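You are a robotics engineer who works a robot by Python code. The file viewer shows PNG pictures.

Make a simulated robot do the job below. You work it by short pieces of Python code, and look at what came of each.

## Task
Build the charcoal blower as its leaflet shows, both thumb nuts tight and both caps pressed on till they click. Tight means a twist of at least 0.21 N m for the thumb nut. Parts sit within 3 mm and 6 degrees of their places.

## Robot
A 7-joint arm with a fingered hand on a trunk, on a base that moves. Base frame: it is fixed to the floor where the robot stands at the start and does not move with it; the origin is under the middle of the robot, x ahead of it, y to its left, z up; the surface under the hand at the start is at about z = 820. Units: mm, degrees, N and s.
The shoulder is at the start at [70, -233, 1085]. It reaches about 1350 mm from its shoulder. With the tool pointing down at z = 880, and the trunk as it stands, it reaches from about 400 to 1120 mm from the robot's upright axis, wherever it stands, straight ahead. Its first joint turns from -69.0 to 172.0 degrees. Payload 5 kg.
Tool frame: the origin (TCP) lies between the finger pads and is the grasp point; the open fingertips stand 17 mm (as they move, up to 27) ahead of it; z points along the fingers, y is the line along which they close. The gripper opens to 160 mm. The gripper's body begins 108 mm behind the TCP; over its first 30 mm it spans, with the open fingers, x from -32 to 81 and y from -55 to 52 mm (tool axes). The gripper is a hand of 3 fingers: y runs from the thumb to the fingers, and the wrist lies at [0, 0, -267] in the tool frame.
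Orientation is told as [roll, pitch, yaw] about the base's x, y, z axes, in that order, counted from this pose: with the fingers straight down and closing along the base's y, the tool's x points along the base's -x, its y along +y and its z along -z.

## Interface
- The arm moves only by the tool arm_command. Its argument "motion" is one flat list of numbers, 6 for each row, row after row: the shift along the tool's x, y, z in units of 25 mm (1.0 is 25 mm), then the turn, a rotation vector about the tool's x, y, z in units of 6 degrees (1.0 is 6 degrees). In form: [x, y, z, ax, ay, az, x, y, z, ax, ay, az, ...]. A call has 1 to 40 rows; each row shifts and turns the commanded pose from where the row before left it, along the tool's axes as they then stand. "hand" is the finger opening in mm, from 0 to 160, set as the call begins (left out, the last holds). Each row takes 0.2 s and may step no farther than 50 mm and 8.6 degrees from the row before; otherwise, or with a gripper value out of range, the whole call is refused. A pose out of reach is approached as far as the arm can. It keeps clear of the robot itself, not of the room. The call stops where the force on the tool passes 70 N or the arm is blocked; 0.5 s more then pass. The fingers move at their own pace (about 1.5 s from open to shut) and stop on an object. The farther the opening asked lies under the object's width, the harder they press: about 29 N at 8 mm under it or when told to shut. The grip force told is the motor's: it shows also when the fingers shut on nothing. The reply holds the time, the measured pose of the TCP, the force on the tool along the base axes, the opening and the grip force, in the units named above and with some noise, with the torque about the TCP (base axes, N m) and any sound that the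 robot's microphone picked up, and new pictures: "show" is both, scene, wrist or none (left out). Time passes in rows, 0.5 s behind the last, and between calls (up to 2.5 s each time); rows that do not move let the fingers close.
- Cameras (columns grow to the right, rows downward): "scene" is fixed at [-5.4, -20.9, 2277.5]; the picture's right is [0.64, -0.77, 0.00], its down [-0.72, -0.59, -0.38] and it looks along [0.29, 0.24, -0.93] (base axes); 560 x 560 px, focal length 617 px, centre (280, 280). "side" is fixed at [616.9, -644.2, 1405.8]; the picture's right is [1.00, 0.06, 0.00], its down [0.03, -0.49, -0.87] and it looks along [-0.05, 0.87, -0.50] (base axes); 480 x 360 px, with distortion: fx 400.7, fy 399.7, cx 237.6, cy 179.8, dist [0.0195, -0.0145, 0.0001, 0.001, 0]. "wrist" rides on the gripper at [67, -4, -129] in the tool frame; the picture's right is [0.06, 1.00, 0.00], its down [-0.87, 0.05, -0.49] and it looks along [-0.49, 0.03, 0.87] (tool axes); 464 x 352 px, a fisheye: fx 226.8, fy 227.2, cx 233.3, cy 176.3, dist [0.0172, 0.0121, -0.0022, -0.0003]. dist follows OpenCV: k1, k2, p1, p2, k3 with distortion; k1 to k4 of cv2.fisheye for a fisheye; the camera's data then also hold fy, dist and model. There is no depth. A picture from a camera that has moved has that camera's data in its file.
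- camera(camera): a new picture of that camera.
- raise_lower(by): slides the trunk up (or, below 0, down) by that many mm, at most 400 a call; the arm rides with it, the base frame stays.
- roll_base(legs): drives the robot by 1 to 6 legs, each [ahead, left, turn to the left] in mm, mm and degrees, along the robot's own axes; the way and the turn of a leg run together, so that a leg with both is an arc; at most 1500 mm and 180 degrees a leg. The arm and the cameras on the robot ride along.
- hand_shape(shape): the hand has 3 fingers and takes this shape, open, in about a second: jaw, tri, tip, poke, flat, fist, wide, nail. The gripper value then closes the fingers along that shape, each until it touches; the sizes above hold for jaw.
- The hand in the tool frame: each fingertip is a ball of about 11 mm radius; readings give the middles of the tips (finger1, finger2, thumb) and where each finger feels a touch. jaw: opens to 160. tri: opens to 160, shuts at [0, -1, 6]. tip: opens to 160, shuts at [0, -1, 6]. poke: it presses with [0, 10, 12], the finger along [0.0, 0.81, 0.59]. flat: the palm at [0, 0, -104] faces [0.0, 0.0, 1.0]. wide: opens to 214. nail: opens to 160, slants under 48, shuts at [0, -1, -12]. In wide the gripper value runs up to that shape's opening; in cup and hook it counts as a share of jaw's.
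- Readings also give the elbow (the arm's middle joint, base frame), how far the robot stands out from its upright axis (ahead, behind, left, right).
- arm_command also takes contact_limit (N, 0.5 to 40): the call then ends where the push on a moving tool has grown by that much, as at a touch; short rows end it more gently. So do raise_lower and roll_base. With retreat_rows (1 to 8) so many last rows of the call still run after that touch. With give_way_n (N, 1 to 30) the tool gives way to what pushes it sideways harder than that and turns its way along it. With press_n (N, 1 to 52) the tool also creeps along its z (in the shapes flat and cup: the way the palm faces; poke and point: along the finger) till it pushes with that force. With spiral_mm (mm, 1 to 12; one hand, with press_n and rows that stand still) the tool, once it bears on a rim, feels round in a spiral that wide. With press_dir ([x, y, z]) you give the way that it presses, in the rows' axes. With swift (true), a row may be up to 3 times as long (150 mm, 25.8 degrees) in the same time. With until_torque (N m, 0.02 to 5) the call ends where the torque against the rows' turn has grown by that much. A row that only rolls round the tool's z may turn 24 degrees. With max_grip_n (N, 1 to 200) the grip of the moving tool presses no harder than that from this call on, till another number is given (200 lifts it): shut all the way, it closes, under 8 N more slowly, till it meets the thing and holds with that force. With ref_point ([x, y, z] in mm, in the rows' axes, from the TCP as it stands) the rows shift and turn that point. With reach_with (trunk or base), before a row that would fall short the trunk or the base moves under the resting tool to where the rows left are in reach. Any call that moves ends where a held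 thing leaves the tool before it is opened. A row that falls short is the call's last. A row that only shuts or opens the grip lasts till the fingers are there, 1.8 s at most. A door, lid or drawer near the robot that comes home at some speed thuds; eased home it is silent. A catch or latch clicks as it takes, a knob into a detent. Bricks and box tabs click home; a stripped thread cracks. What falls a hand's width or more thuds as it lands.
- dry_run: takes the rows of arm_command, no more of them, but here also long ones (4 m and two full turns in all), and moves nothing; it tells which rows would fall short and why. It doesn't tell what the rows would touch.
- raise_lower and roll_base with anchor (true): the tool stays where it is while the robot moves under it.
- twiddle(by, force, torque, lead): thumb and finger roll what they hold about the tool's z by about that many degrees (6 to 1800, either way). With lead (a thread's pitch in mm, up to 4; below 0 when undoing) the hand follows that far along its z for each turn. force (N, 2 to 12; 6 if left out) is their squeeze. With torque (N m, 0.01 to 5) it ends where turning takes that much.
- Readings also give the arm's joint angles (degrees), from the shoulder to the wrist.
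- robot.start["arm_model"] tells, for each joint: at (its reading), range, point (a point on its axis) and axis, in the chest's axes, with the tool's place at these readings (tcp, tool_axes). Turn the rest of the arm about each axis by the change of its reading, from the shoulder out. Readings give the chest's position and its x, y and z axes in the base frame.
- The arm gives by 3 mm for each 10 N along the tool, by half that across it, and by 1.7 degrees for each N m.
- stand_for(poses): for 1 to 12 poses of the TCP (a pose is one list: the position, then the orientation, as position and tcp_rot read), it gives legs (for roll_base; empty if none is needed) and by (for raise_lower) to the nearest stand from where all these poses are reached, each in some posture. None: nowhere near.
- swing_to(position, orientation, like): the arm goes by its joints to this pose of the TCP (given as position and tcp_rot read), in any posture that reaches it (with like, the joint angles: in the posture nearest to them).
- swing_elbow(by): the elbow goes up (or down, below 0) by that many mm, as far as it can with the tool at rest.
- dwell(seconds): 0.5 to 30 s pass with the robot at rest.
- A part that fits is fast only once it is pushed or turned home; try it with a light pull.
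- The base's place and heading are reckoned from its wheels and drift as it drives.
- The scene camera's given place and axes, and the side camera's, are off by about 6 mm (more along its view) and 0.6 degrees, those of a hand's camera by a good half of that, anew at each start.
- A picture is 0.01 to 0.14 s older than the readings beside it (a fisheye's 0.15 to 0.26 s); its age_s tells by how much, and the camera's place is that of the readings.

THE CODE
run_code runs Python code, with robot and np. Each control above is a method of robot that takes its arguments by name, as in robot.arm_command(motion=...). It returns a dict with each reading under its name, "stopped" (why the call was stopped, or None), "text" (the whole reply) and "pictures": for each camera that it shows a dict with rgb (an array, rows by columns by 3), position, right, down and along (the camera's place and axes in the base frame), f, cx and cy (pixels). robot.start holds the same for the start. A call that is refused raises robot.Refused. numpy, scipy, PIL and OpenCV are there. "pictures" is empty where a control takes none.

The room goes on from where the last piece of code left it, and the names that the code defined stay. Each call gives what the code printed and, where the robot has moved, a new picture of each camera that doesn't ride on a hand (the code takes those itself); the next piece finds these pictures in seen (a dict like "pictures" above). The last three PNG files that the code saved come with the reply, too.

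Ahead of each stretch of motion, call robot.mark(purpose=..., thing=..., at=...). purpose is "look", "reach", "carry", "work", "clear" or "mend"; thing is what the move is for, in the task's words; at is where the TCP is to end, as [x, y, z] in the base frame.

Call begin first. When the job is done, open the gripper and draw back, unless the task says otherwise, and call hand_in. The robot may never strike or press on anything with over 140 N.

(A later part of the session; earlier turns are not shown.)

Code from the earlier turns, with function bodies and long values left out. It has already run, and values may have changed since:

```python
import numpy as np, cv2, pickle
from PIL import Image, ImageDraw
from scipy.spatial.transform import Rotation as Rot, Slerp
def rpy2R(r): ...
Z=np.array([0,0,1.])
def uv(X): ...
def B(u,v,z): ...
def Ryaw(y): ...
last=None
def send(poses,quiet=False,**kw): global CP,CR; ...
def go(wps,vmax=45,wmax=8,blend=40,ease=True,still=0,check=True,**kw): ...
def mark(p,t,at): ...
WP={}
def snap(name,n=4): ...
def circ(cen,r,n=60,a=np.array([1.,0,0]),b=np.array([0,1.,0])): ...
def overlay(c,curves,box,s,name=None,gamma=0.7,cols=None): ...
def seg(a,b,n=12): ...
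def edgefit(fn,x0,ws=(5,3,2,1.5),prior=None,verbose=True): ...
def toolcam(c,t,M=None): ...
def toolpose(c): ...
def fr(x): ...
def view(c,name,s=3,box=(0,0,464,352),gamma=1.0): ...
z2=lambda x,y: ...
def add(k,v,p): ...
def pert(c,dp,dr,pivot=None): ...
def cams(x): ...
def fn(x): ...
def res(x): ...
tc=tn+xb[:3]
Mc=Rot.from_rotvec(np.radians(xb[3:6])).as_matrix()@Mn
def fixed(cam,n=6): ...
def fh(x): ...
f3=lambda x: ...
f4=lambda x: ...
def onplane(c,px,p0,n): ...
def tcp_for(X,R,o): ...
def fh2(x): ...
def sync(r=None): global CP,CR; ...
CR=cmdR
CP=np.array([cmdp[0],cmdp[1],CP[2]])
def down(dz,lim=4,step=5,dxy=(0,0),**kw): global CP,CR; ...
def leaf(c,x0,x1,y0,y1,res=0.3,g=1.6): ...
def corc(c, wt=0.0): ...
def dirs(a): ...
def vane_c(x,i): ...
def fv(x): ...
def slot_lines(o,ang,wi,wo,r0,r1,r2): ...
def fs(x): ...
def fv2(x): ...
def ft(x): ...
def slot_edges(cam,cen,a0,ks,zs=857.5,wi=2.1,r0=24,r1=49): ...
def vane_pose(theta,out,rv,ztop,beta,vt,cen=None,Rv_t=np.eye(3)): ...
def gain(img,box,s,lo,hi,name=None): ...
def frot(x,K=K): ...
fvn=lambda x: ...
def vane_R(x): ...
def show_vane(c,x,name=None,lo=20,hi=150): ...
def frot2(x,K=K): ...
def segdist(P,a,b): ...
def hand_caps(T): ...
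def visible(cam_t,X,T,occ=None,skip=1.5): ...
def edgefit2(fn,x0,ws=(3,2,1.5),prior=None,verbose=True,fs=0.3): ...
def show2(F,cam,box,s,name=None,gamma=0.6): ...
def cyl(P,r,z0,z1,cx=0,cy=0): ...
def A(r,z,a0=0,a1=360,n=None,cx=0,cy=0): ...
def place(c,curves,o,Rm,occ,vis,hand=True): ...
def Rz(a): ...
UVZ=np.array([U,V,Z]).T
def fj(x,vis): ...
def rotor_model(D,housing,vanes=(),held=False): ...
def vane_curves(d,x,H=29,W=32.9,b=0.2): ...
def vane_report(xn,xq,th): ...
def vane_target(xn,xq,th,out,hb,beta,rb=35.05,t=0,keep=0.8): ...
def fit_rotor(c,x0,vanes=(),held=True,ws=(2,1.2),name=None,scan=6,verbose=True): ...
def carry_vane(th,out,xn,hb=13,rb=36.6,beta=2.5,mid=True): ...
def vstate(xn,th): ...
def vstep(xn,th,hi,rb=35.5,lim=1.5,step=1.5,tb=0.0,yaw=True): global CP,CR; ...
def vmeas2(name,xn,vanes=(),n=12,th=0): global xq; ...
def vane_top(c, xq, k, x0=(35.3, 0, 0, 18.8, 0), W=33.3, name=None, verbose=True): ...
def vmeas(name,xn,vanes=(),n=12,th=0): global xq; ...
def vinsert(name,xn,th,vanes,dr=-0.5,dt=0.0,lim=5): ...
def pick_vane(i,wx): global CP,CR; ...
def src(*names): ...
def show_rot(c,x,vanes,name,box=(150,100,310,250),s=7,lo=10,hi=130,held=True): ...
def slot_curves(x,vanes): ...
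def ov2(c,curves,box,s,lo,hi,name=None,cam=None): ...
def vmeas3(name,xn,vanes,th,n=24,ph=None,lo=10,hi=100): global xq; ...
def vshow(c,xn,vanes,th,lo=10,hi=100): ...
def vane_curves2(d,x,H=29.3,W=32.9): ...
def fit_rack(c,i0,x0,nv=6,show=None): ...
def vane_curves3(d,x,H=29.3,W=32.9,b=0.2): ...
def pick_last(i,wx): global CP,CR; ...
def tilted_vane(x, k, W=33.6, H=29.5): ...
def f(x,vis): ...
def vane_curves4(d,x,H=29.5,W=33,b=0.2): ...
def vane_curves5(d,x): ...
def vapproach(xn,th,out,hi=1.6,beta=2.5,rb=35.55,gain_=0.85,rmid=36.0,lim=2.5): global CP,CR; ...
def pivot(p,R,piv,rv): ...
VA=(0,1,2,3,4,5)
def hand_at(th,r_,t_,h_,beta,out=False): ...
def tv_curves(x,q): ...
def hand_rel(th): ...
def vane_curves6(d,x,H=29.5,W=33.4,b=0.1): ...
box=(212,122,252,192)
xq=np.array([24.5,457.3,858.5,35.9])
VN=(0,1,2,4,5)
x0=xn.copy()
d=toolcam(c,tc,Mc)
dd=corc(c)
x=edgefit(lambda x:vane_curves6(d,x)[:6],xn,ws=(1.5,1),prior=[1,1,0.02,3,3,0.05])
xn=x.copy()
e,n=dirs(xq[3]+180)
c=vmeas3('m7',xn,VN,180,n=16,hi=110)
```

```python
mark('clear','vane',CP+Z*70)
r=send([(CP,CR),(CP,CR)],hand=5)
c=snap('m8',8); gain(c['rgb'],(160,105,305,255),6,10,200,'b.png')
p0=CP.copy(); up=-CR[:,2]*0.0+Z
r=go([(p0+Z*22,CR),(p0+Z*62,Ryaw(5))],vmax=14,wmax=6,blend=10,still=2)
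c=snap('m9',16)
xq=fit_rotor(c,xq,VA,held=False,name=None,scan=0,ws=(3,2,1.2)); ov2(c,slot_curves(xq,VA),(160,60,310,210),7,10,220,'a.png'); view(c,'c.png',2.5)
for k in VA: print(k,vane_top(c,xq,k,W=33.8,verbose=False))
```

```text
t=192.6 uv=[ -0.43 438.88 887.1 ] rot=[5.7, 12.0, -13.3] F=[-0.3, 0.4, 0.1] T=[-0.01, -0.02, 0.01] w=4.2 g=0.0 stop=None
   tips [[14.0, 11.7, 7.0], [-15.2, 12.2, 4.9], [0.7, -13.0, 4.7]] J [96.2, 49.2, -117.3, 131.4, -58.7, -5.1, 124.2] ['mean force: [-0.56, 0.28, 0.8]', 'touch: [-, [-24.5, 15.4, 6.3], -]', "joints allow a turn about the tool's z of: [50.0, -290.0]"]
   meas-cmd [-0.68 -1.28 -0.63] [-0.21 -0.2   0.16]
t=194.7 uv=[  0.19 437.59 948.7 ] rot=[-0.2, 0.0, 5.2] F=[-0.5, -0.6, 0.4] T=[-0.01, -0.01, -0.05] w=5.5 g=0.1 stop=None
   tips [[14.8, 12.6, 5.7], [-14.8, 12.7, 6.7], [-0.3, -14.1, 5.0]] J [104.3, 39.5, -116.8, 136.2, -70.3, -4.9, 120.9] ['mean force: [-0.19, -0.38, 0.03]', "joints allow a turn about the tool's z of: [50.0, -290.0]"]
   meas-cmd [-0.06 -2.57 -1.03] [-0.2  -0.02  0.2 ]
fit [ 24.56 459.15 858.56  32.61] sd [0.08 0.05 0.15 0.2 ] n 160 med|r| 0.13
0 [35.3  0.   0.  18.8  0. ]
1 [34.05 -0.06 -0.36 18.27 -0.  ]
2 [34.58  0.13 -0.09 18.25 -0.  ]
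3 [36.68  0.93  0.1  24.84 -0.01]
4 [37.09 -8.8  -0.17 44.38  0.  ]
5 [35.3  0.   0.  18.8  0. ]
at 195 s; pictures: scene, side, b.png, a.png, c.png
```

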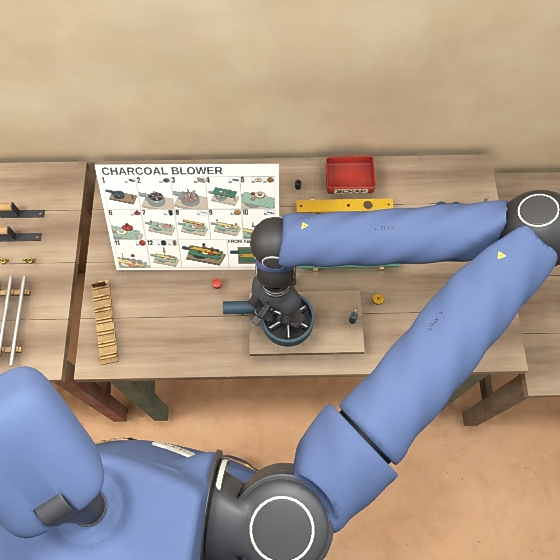

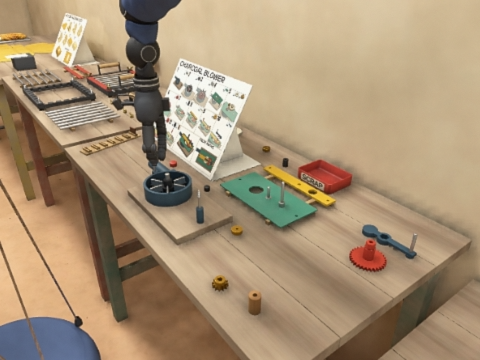

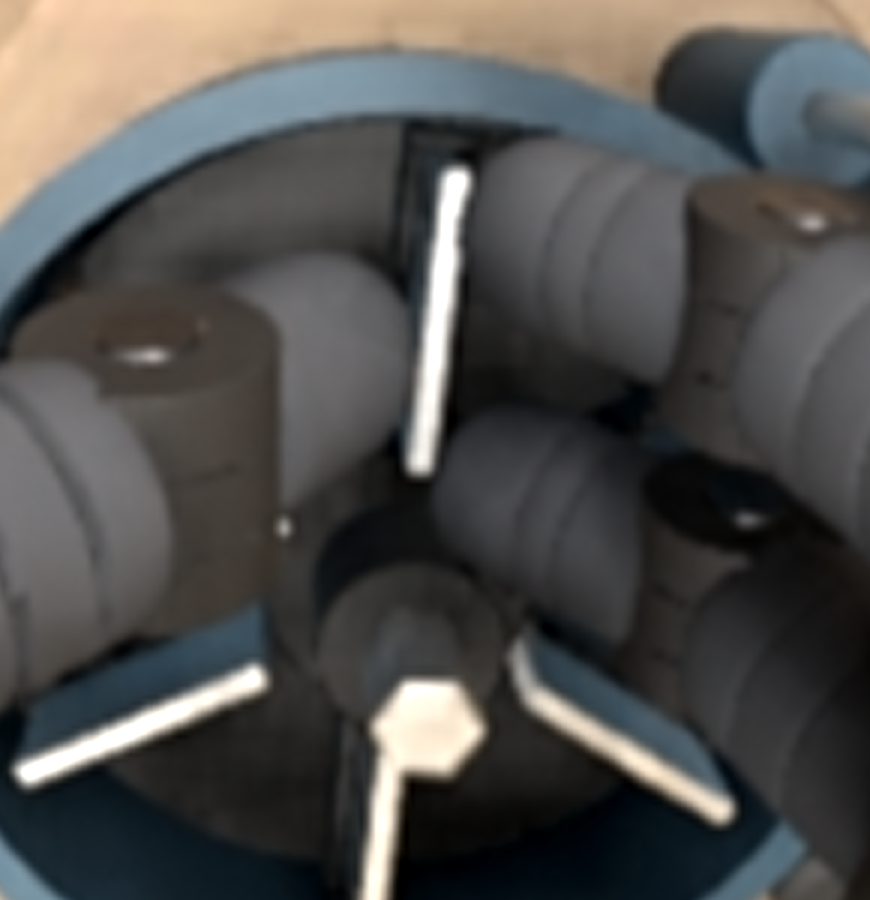

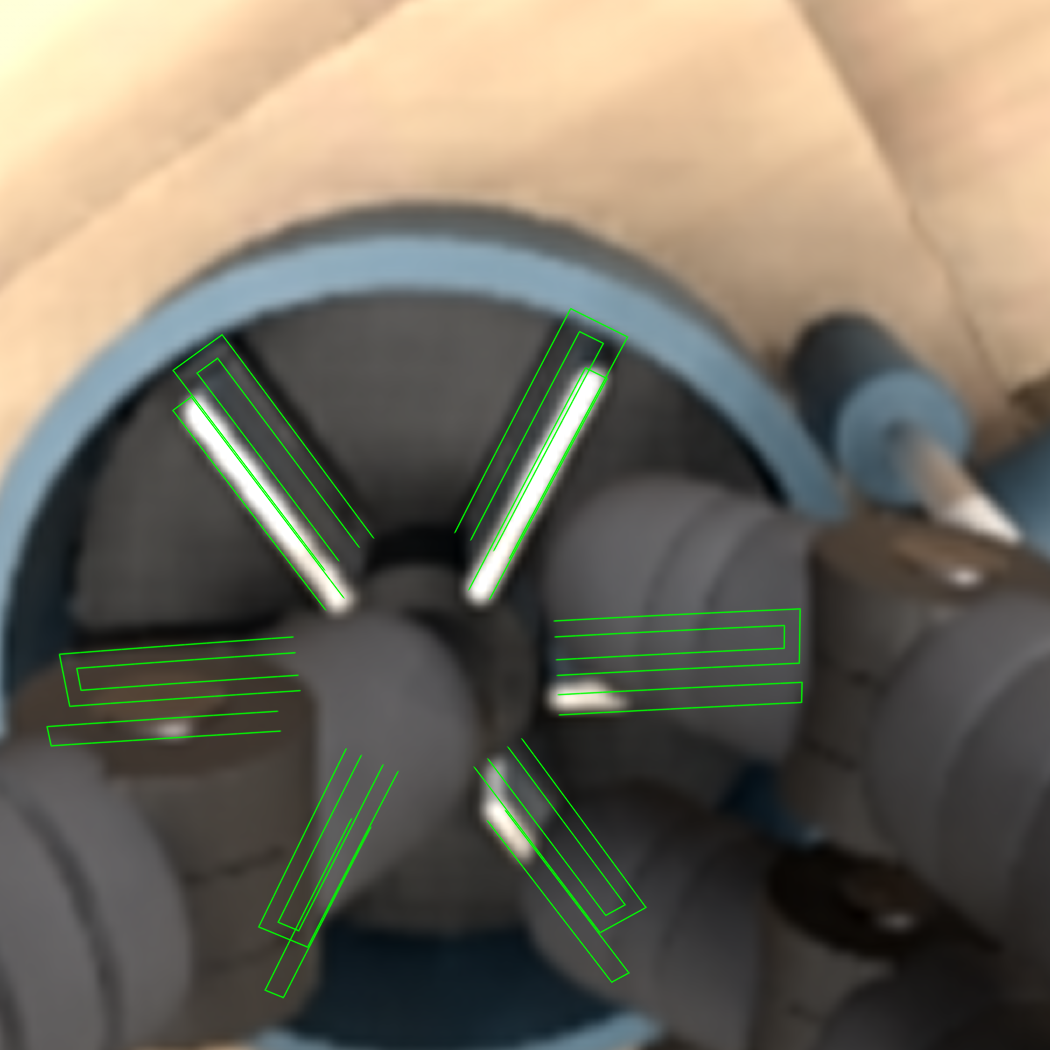

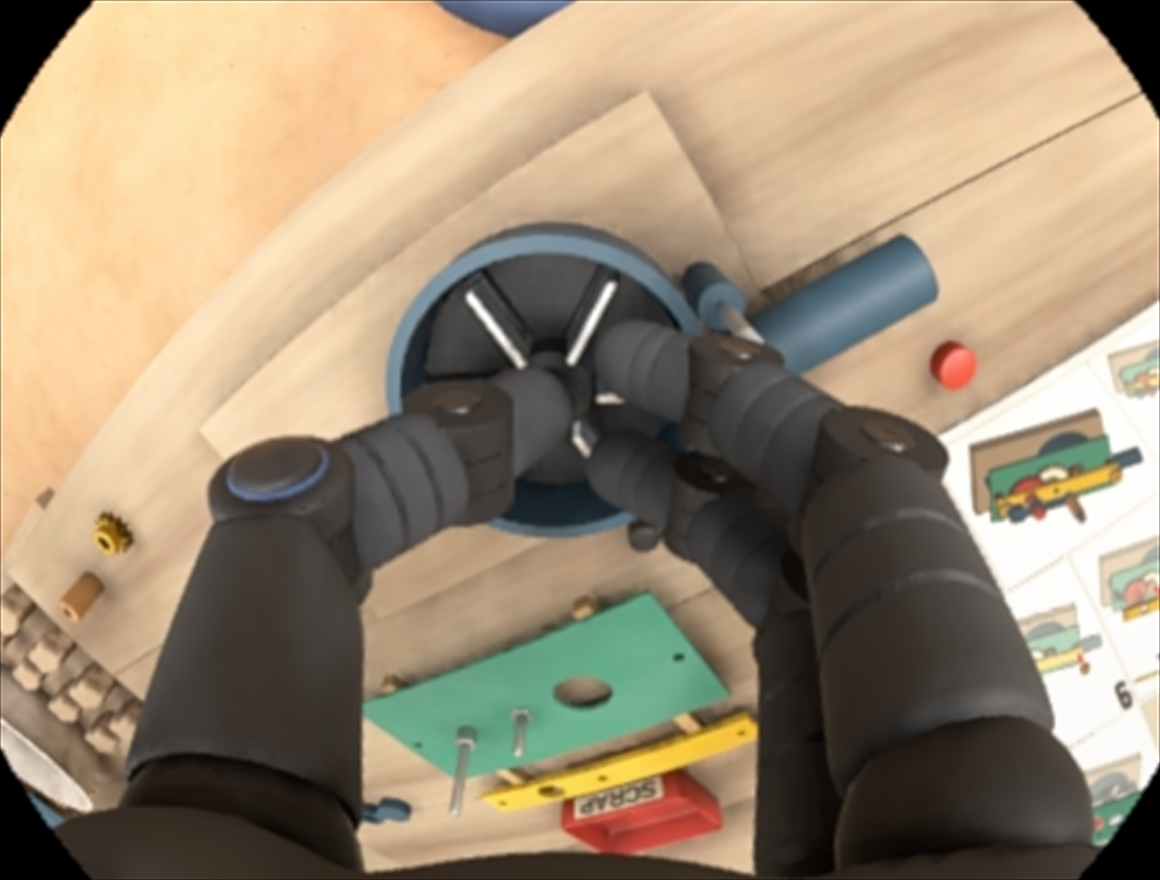

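```python
PH=32.6
Rd=Ryaw(130.7); pd=B(190,669.8,925)
mark('reach','deck',B(190,669.8,842))
r=go([(B(45,495,990),Ryaw(45)),(B(170,645,975),Ryaw(118)),(pd,Rd)],vmax=38,wmax=8.3,blend=45,still=2,hand=142)
c=snap('d1',16); view(c,'a.png',3)
```

```text
t=198.9 uv=[187.56 669.84 924.1 ] rot=[-0.1, -0.1, 130.7] F=[-0.4, 0.5, -0.6] T=[0.0, -0.03, -0.01] w=141.4 g=0.1 stop=None
   tips [[15.1, 81.9, 5.6], [-14.6, 81.5, 6.8], [0.9, -82.6, 4.8]] J [105.8, 44.4, -124.5, 101.4, -65.1, 6.2, -43.0] ['mean force: [0.08, 0.1, 0.07]', "joints allow a turn about the tool's z of: [220.0, -130.0]"]
   meas-cmd [-2.44  0.04 -0.9 ] [ 0.14 -0.01 -0.  ]
at 199 s; pictures: scene, side, a.png
```

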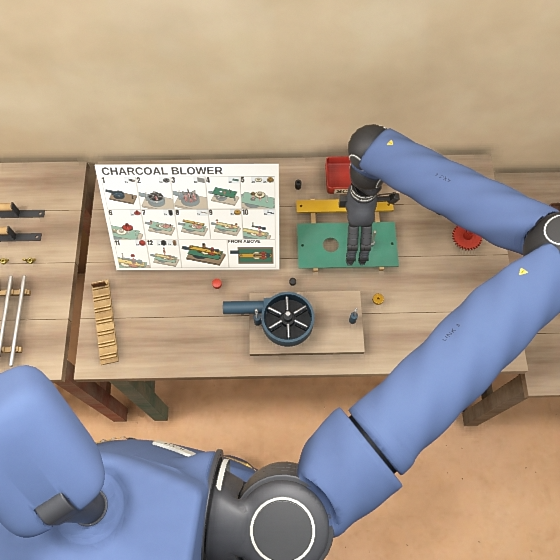

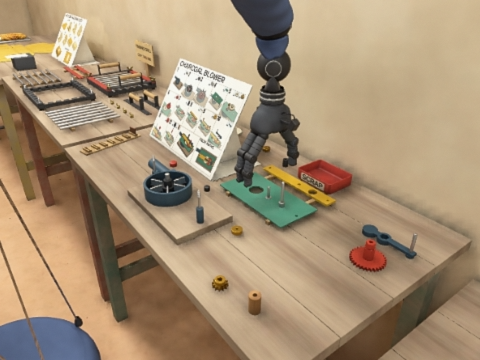

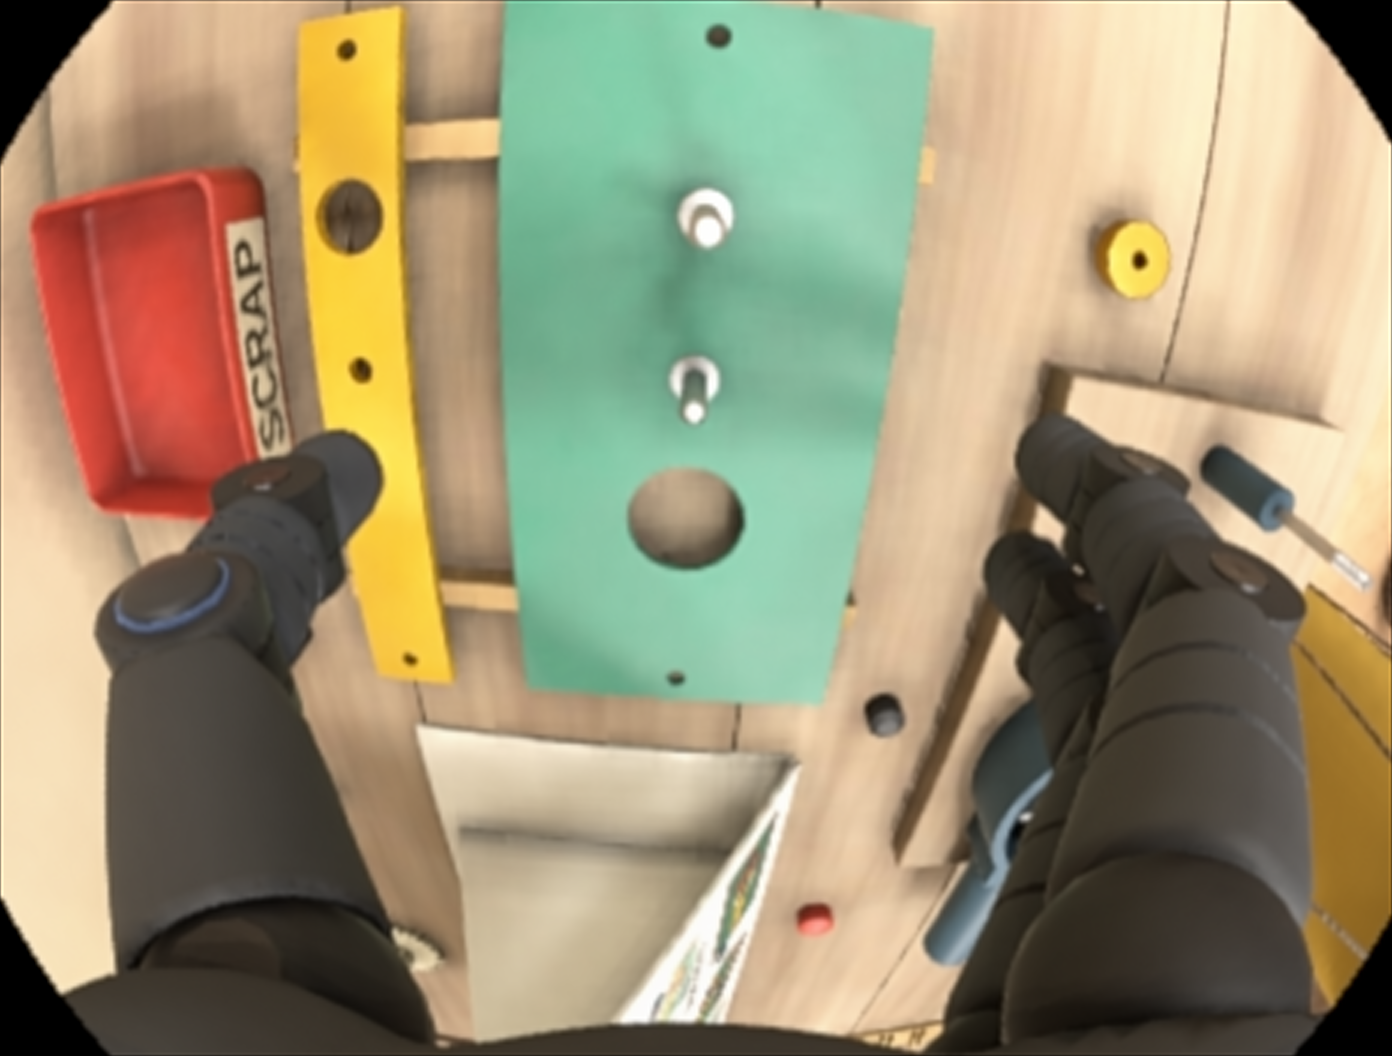

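```python
c=WP['d1']; d1=corc(c); d2=corc(WP['m9'])
# deck frame: origin under the short pin on the top face, x along the holes
def deck_model(D,top=True):
    L=[]
    L+=[seg([D['x0']+4,s*D['w'],0],[D['x1']-4,s*D['w'],0],30) for s in (1,-1)]
    L+=[seg([D[k],-D['w']+4,0],[D[k],D['w']-4,0],16) for k in ('x0','x1')]
    L+=[circ([D['hl'],0,0],D['rh'],14),circ([D['hr'],0,0],D['rh'],14),circ([D['hb'],0,0],D['rb'],36)]
    L+=[circ([0,0,D['zs']],D['rs'],12),circ([D['xt'],0,D['zt']],D['rt'],12),circ([0,0,D['zcs']],D['rcs'],20)[[0,1,2,3,4,5,6,7,12,13,14,15,16,17,18]],circ([D['xt'],0,D['zct']],D['rct'],20)[[0,1,2,3,4,5,6,7,12,13,14,15,16,17,18]]]
    return L
DK=dict(x0=-137,x1=119,w=63.5,hl=-126,hr=107.5,rh=3.8,hb=-52,rb=20,zs=34,rs=3,xt=52.4,zt=72,rt=3,zcs=3,rcs=7.5,zct=10,rct=8)
def W(L,x): 
    Q=UVZ@Rz(x[3]); o=B(*x[:3]); return [l@Q.T+o for l in L]
xd=np.array([190,670,832,1.3])
keys=['x0','x1','w','hl','hr','rh','hb','rb','rs','xt','rt','rcs','rct','zs','zt']
def f(x):
    D=dict(DK); D.update(zip(keys,x[4:])); L=W(deck_model(D),x[:4])
    L[3]=L[3][:7]
    return [(d1,l) for l in L]
xx=edgefit(lambda x:f(np.r_[x,[DK[k] for k in keys]])[:7],xd,ws=(6,4,2),prior=[5,5,0.3,3])
xx=edgefit(f,np.r_[xx,[DK[k] for k in keys]],ws=(4,3,2,1.2),prior=[5,5,0.05,3]+[3]*13+[1,1])
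DK.update(zip(keys,xx[4:])); xd=xx[:4]; print({k:round(float(v),2) for k,v in DK.items()})
overlay(d1,W(deck_model(DK),xd),(140,0,330,250),5,'a.png',1.0); overlay(d2,W(deck_model(DK),xd),(135,225,305,335),7,'b.png',1.0);
```

```text
fit [190.47 669.71 835.05   0.95] sd [0.09 0.05 0.11 0.04] n 150 med|r| 0.19
fit [ 190.88  669.75  835.05    0.94 -137.65  118.72   63.44 -126.1   106.93    3.42  -52.12   20.59    2.73   52.27    2.88    3.79    7.76   33.24   72.11] sd [0.15 0.03 0.05 0.03 0.22 0.21 0.05 0.24 0.19 0.07 0.18 0.06 0.09 0.18 0.08 0.11 0.09 0.55 0.92] n 219 med|r| 0.10
{'x0': -137.65, 'x1': 118.72, 'w': 63.44, 'hl': -126.1, 'hr': 106.93, 'rh': 3.42, 'hb': -52.12, 'rb': 20.59, 'zs': 33.24, 'rs': 2.73, 'xt': 52.27, 'zt': 72.11, 'rt': 2.88, 'zcs': 3.0, 'rcs': 3.79, 'zct': 10.0, 'rct': 7.76}
at 199 s; pictures: a.png, b.png
```

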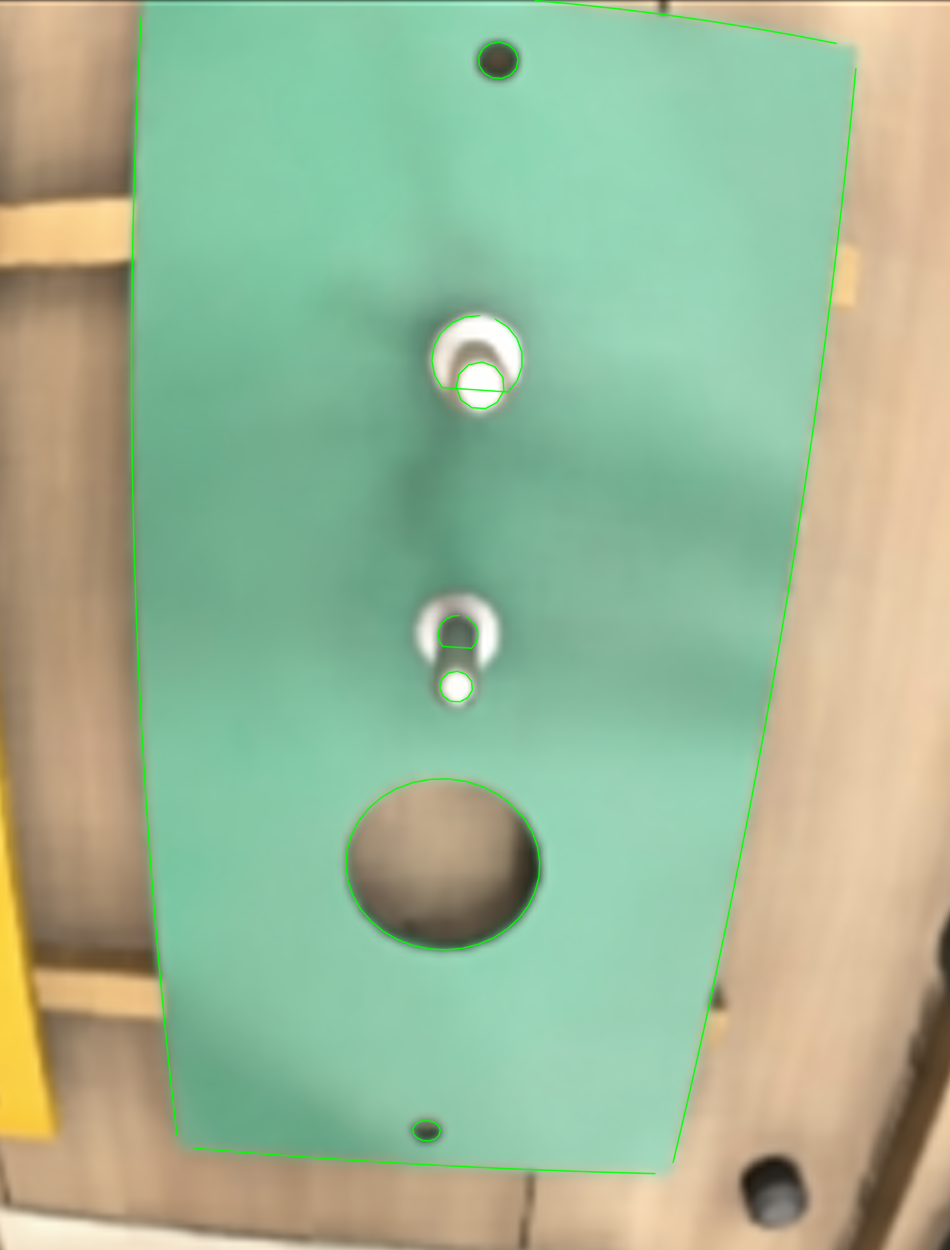

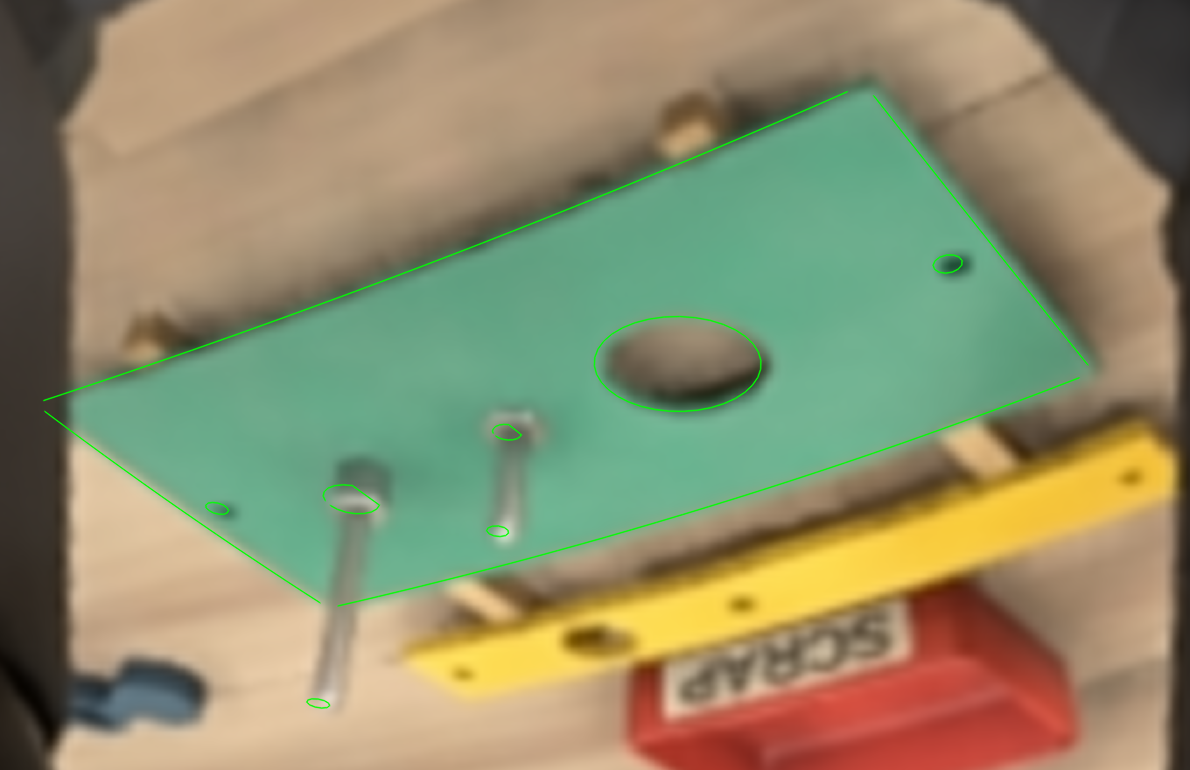

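```python
Qd=UVZ@Rz(xd[3]); pg=B(*xd[:3])+Qd@np.array([17.5,0,0]); pg[2]=841.6; Rg=Ryaw(129.43+xd[3])
r=go([(pg+Z*30,Rg),(pg+Z*12,Rg)],vmax=22,blend=10,still=0,hand=138,ease=True)
r=down(12,lim=4,step=4)
c=snap('d2',8); view(c,'a.png',2.5)
```

```text
t=200.4 uv=[206.81 670.58 853.7 ] rot=[-0.2, -0.1, 130.7] F=[0.5, -1.8, -0.4] T=[0.01, -0.02, 0.03] w=137.2 g=0.0 stop=None
   tips [[15.2, 80.0, 6.0], [-15.0, 80.0, 6.5], [0.1, -81.3, 5.4]] J [100.9, 44.2, -126.3, 98.0, -60.5, 3.5, -45.7] ["joints allow a turn about the tool's z of: [220.0, -130.0]"]
   meas-cmd [-1.56  0.55  0.1 ] [ 0.21 -0.09  0.33]
t=201.4 uv=[205.43 669.52 840.3 ] rot=[-0.1, -0.1, 130.7] F=[0.4, 0.5, 1.2] T=[0.0, 0.03, 0.02] w=137.2 g=0.0 stop=None
   tips [[15.2, 80.0, 6.0], [-15.0, 80.0, 6.5], [0.1, -81.3, 5.4]] J [99.9, 44.0, -126.4, 97.5, -59.9, 3.0, -45.8] ["joints allow a turn about the tool's z of: [220.0, -130.0]"]
   meas-cmd [-2.95 -0.51 -1.3 ] [ 0.14 -0.01  0.33]
at 201 s; pictures: scene, side, a.png
```

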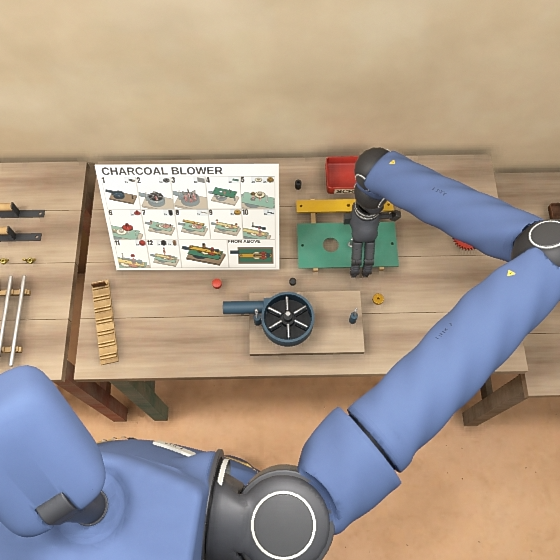

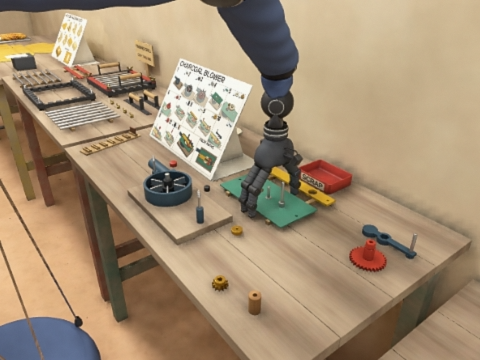

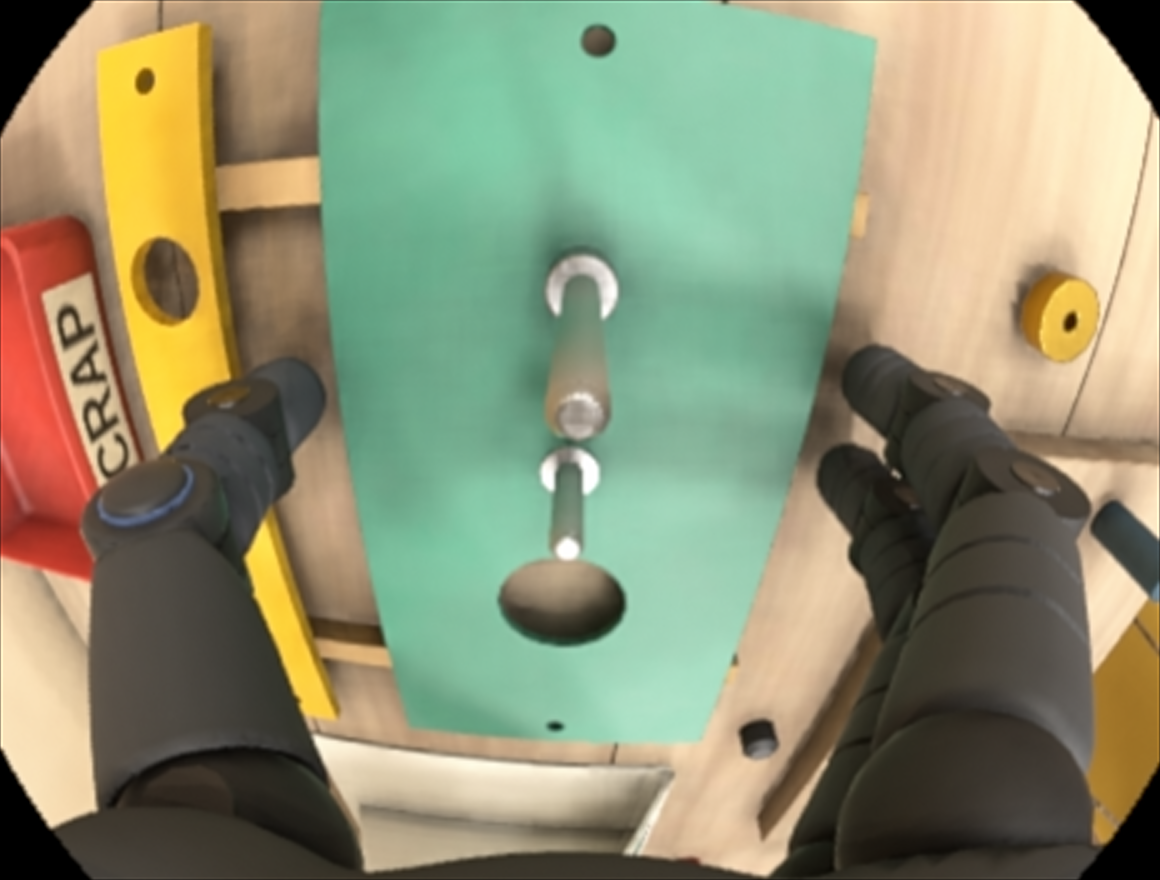

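```python
def RT(x): return Rot.from_rotvec(np.radians(x[3:6])).as_matrix()@np.diag([1.,-1,-1])
def TL(L,x): 
    Q=RT(x); return [l@Q.T+x[:3] for l in L]
c=snap('d2',16); t2=toolcam(c,tc,Mc); t1=toolcam(WP['d1'],tc,Mc)
DK['rcs']=7.7
keys=['x0','x1','w','hl','hr','rh','hb','rb','rs','xt','rt','rcs','rct','zs','zt','zcs','zct']
def f(x):
    D=dict(DK); D.update(zip(keys,x[12:])); M=deck_model(D); 
    L1=TL(M,x[:6]); L2=TL(M,x[6:12]); L1[3]=L1[3][:7]; L2[3]=L2[3][:5]; L2[0]=L2[0][:-3]
    return [(t1,l) for l in L1]+[(t2,l) for l in L2]
x0=np.r_[0.9,0,90,0,0,0.2,-17,0,6.6,0,0,0.2,[DK[k] for k in keys]]
x=edgefit(lambda y:[k for i,k in enumerate(f(np.r_[x0[:6],y,x0[12:]])) if 11<=i<18],x0[6:12],ws=(6,4,2),prior=[5,5,3,0.3,0.3,2]); x0[6:12]=x
x=edgefit(f,x0,ws=(3,2,1.2),prior=[2,2,2,.3,.3,1,2,2,2,.3,.3,1]+[1]*3+[0.01,0.01]+[1]*12)
DK.update(zip(keys,x[12:])); xh=x[6:12]; print(x[:12],x[2]-x[8]); print({k:round(float(v),2) for k,v in DK.items()})
overlay(t2,TL(deck_model(DK),xh),(110,0,360,305),4,'a.png',1.0);
```

```text
fit [-18.55  -0.56   9.16  -0.23  -0.     0.22] sd [0.08 0.06 0.06 0.11 0.04 0.03] n 148 med|r| 0.11
fit [   0.88    0.08   89.92    0.02    0.01    0.33  -18.56   -0.47    9.13   -0.07    0.01    0.22 -137.66  118.74   63.42 -126.1   106.93    3.53  -52.1
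   20.57    2.81   52.31    2.86    7.87    7.66   33.33   71.82    2.12   12.18] sd [0.07 0.03 0.19 0.07 0.07 0.03 0.08 0.03 0.13 0.04 0.05 0.02 0.22 0.11 0.07 0.01 0.01 0.05 0.14 0.05 0.07 0.15 0.04 0.05 0.06 0.28 0.39 0.26 0.7 ] n 424 med|r| 0.10
[  0.88   0.08  89.92   0.02   0.01   0.33 -18.56  -0.47   9.13  -0.07   0.01   0.22] 80.78609627371162
{'x0': -137.66, 'x1': 118.74, 'w': 63.42, 'hl': -126.1, 'hr': 106.93, 'rh': 3.53, 'hb': -52.1, 'rb': 20.57, 'zs': 33.33, 'rs': 2.81, 'xt': 52.31, 'zt': 71.82, 'rt': 2.86, 'zcs': 2.12, 'rcs': 7.87, 'zct': 12.18, 'rct': 7.66}
at 201 s; pictures: a.png
```

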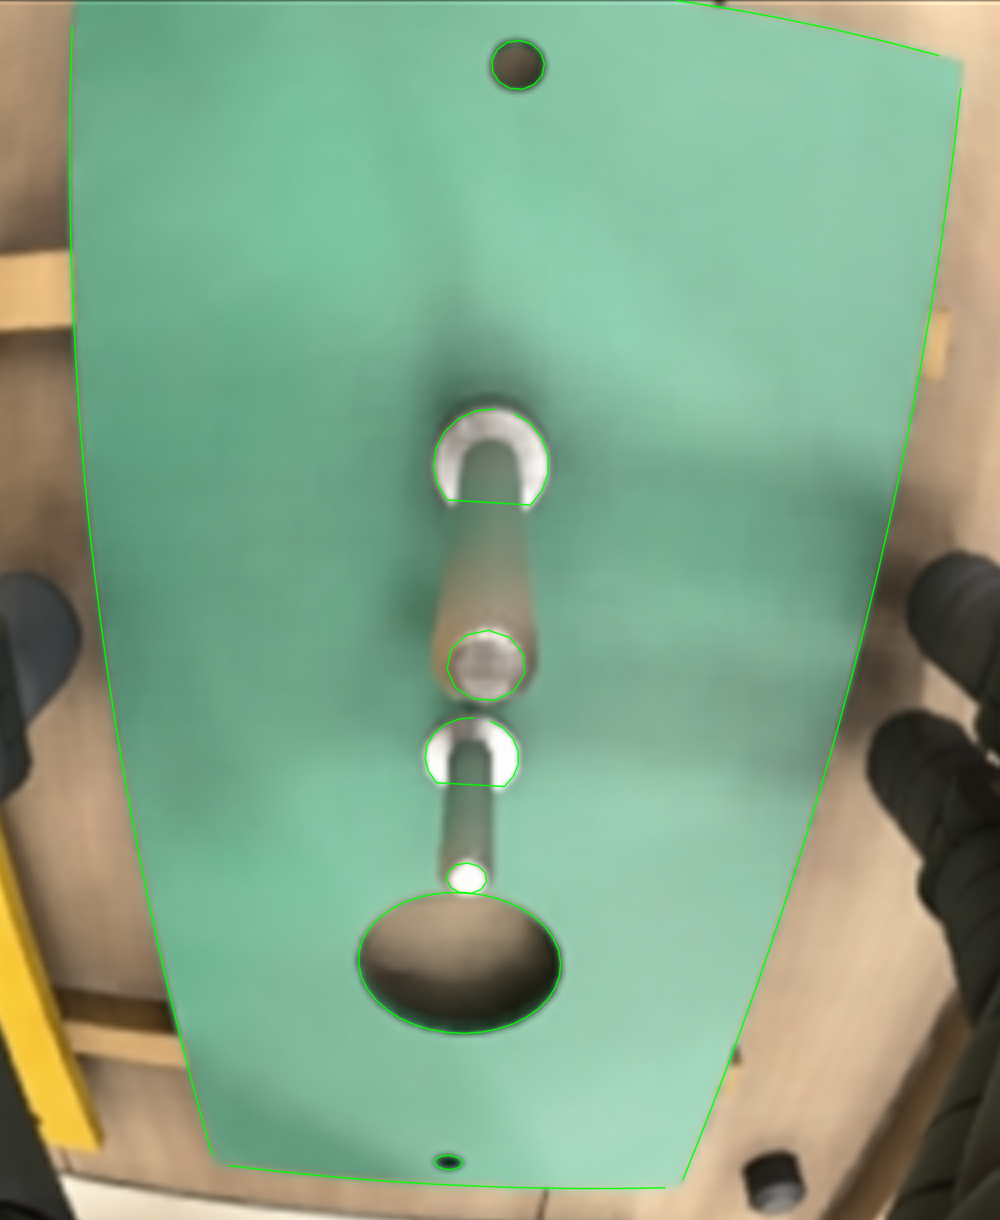

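```python
r=send([(CP-Z*0.5,CR),(CP-Z*0.5,CR)],hand=110,max_grip_n=200)
mark('carry','deck',B(92,458,888))
p0=CP.copy()
r=send([(p0+Z*h,CR) for h in (2,6,13,21,27,30,30,30,30)])
c=snap('d3',16); t3=toolcam(c,tc,Mc)
def deck_in_hand(c,x0,name=None,skip=()):
    t=toolcam(c,tc,Mc)
    def f(x):
        L=TL(deck_model(DK),x); L[3]=L[3][:4]; L[0]=L[0][[i for i in range(27) if not 15<=i<=19]]; L[1]=L[1][[i for i in range(30) if not 13<=i<=21]]
        return [(t,l) for i,l in enumerate(L) if i not in skip]
    x=edgefit(f,x0,ws=(5,3,2,1.2),prior=[3,3,3,2,2,2])
    if name: overlay(t,TL(deck_model(DK),x),(110,0,360,305),4,name,1.0)
    return x
xh=deck_in_hand(c,[-18.5,-0.5,6.2,0,0,0.2],'a.png')
```

```text
t=202.7 uv=[205.85 668.78 842.2 ] rot=[-0.3, -0.1, 130.8] F=[-1.6, -1.1, 0.8] T=[0.06, -0.02, 0.04] w=119.2 g=29.2 stop=None
   tips [[15.8, 69.3, 6.2], [-15.1, 70.3, 6.3], [-0.6, -75.1, 4.7]] J [99.9, 44.1, -126.3, 97.7, -59.8, 2.8, -45.8] ['touch: [[15.0, 62.2, 6.0], [-15.2, 61.8, 5.8], [-0.1, -65.4, 6.1]]', "joints allow a turn about the tool's z of: [220.0, -130.0]"]
   meas-cmd [-2.53 -1.25  1.1 ] [ 0.27 -0.16  0.43]
t=204.2 uv=[206.03 670.58 859.7 ] rot=[-0.3, -0.1, 130.8] F=[-0.9, -1.1, 0.3] T=[-0.02, -0.04, 0.0] w=104.6 g=0.1 stop=stopped in row 6: the held thing left the tool; the commanded pose is now the measured one
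   tips [[15.4, 64.6, 6.0], [-15.1, 65.5, 5.8], [0.1, -67.6, 4.8]] J [101.2, 44.7, -125.7, 98.5, -61.2, 3.4, -45.7] ["joints allow a turn about the tool's z of: [220.0, -130.0]", 'stopped in row 6: the held thing left the tool; the commanded pose is now the measured one']
   meas-cmd [ -2.35   0.55 -11.4 ] [ 0.27 -0.16  0.43]
fit [-15.88  -0.58   5.54  -0.6    1.12   0.45] sd [0.08 0.07 0.1  0.09 0.03 0.06] n 59 med|r| 0.16
at 204 s; pictures: scene, side, a.png
```

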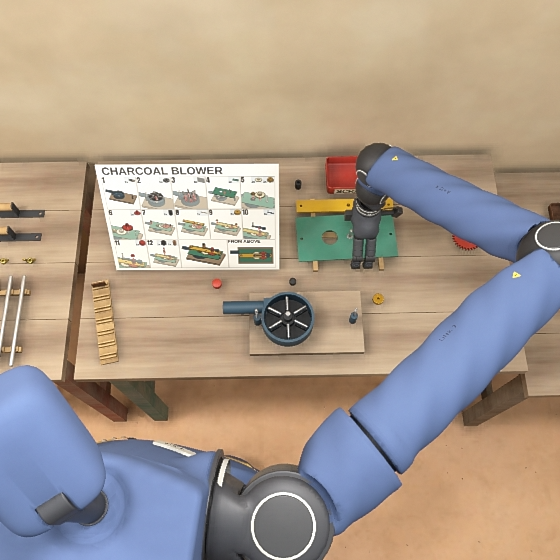

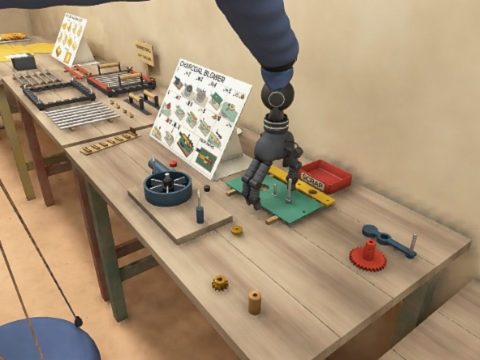

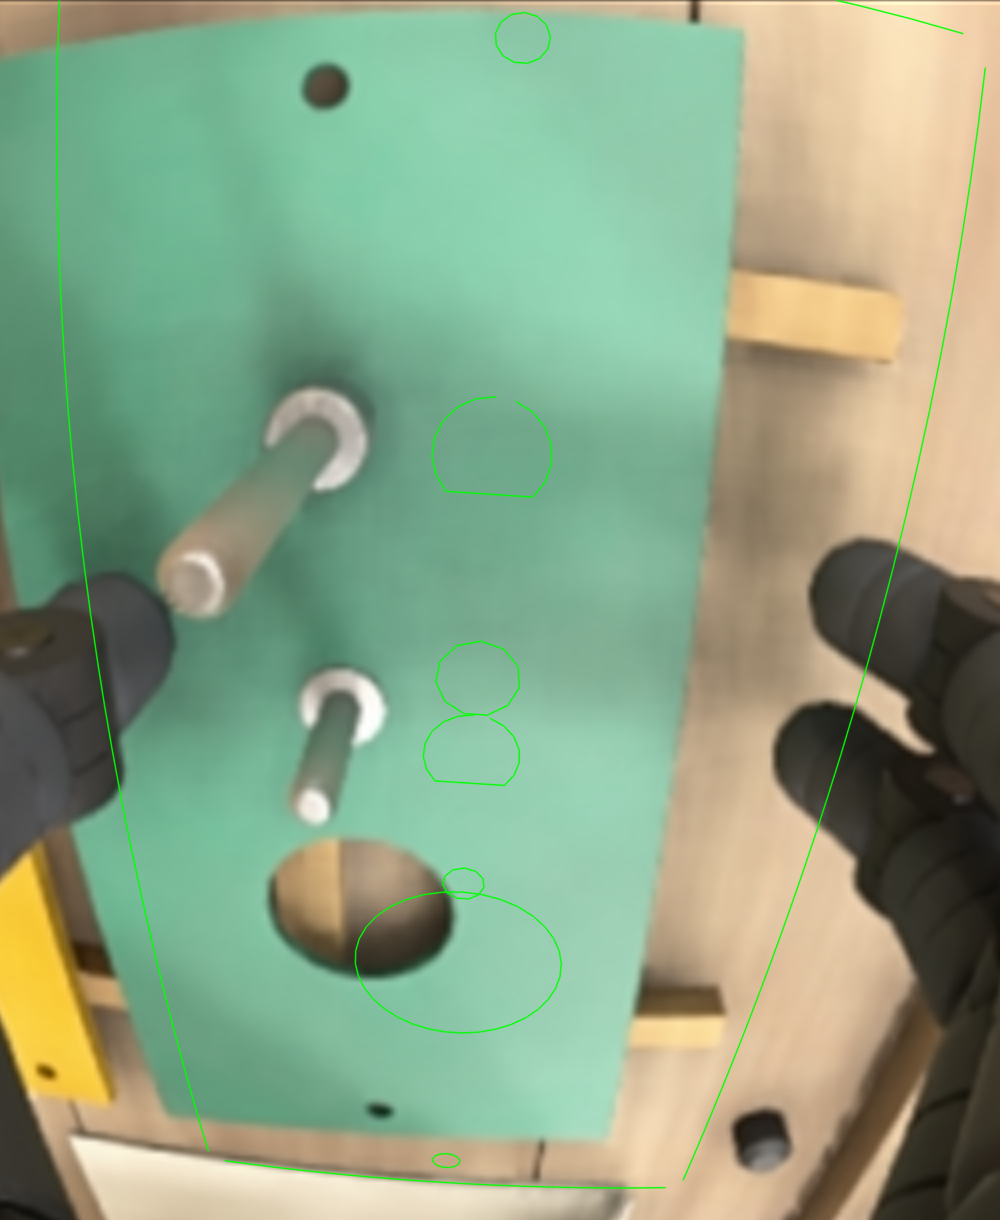

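```python
print(last['text'])
c=snap('d3',16); p_,R_=toolpose(c); CP=(np.array(last['position'])+p_)/2; CR=rpy2R(last['tcp_rot']); c['cp']=CP.copy(); c['cR']=CR.copy(); print(uv(CP))
view(c,'a.png',3)
S_=np.mean([robot.camera(camera='side')['pictures']['side']['rgb'].astype(np.float32) for i in range(8)],0); gain(S_,(205,150,365,240),8,0,255,'b.png')
S_=np.mean([robot.camera(camera='scene')['pictures']['scene']['rgb'].astype(np.float32) for i in range(8)],0); gain(S_,(280,150,420,290),7,0,255,'c.png');
```

```text
t: 204.2
position: [648.8, 266.8, 859.7]
tcp_rot: [-0.3, -0.1, 130.8]
contact_force: [-0.9, -1.1, 0.3]
torque: [-0.02, -0.04, 0.0]
grip_width: 104.6
grasp_force: 0.1
shape: jaw
fingertips: [[15.4, 64.6, 6.0], [-15.1, 65.5, 5.8], [0.1, -67.6, 4.8]]
joint angles: [101.2, 44.7, -125.7, 98.5, -61.2, 3.4, -45.7]
elbow: [552.7, -100.4, 1424.0]
joints allow a turn about the tool's z of: [220.0, -130.0]
trunk travel left (down, up): [-756.0, 184.0]
robot x, y, heading: [-185.9, 144.0, 32.8]
stands out: [864.0, 280.0, 280.0, 714.0]
chest position: [-178.3, 143.4, 1365.2]
chest axes: [[0.8409, 0.5412, -0.0048], [-0.5412, 0.8409, 0.0046], [0.0065, -0.0013, 1.0]]
stopped in row 6: the held thing left the tool; the commanded pose is now the measured one
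[206.63 672.08 860.43]
at 204 s; pictures: a.png, b.png, c.png
```

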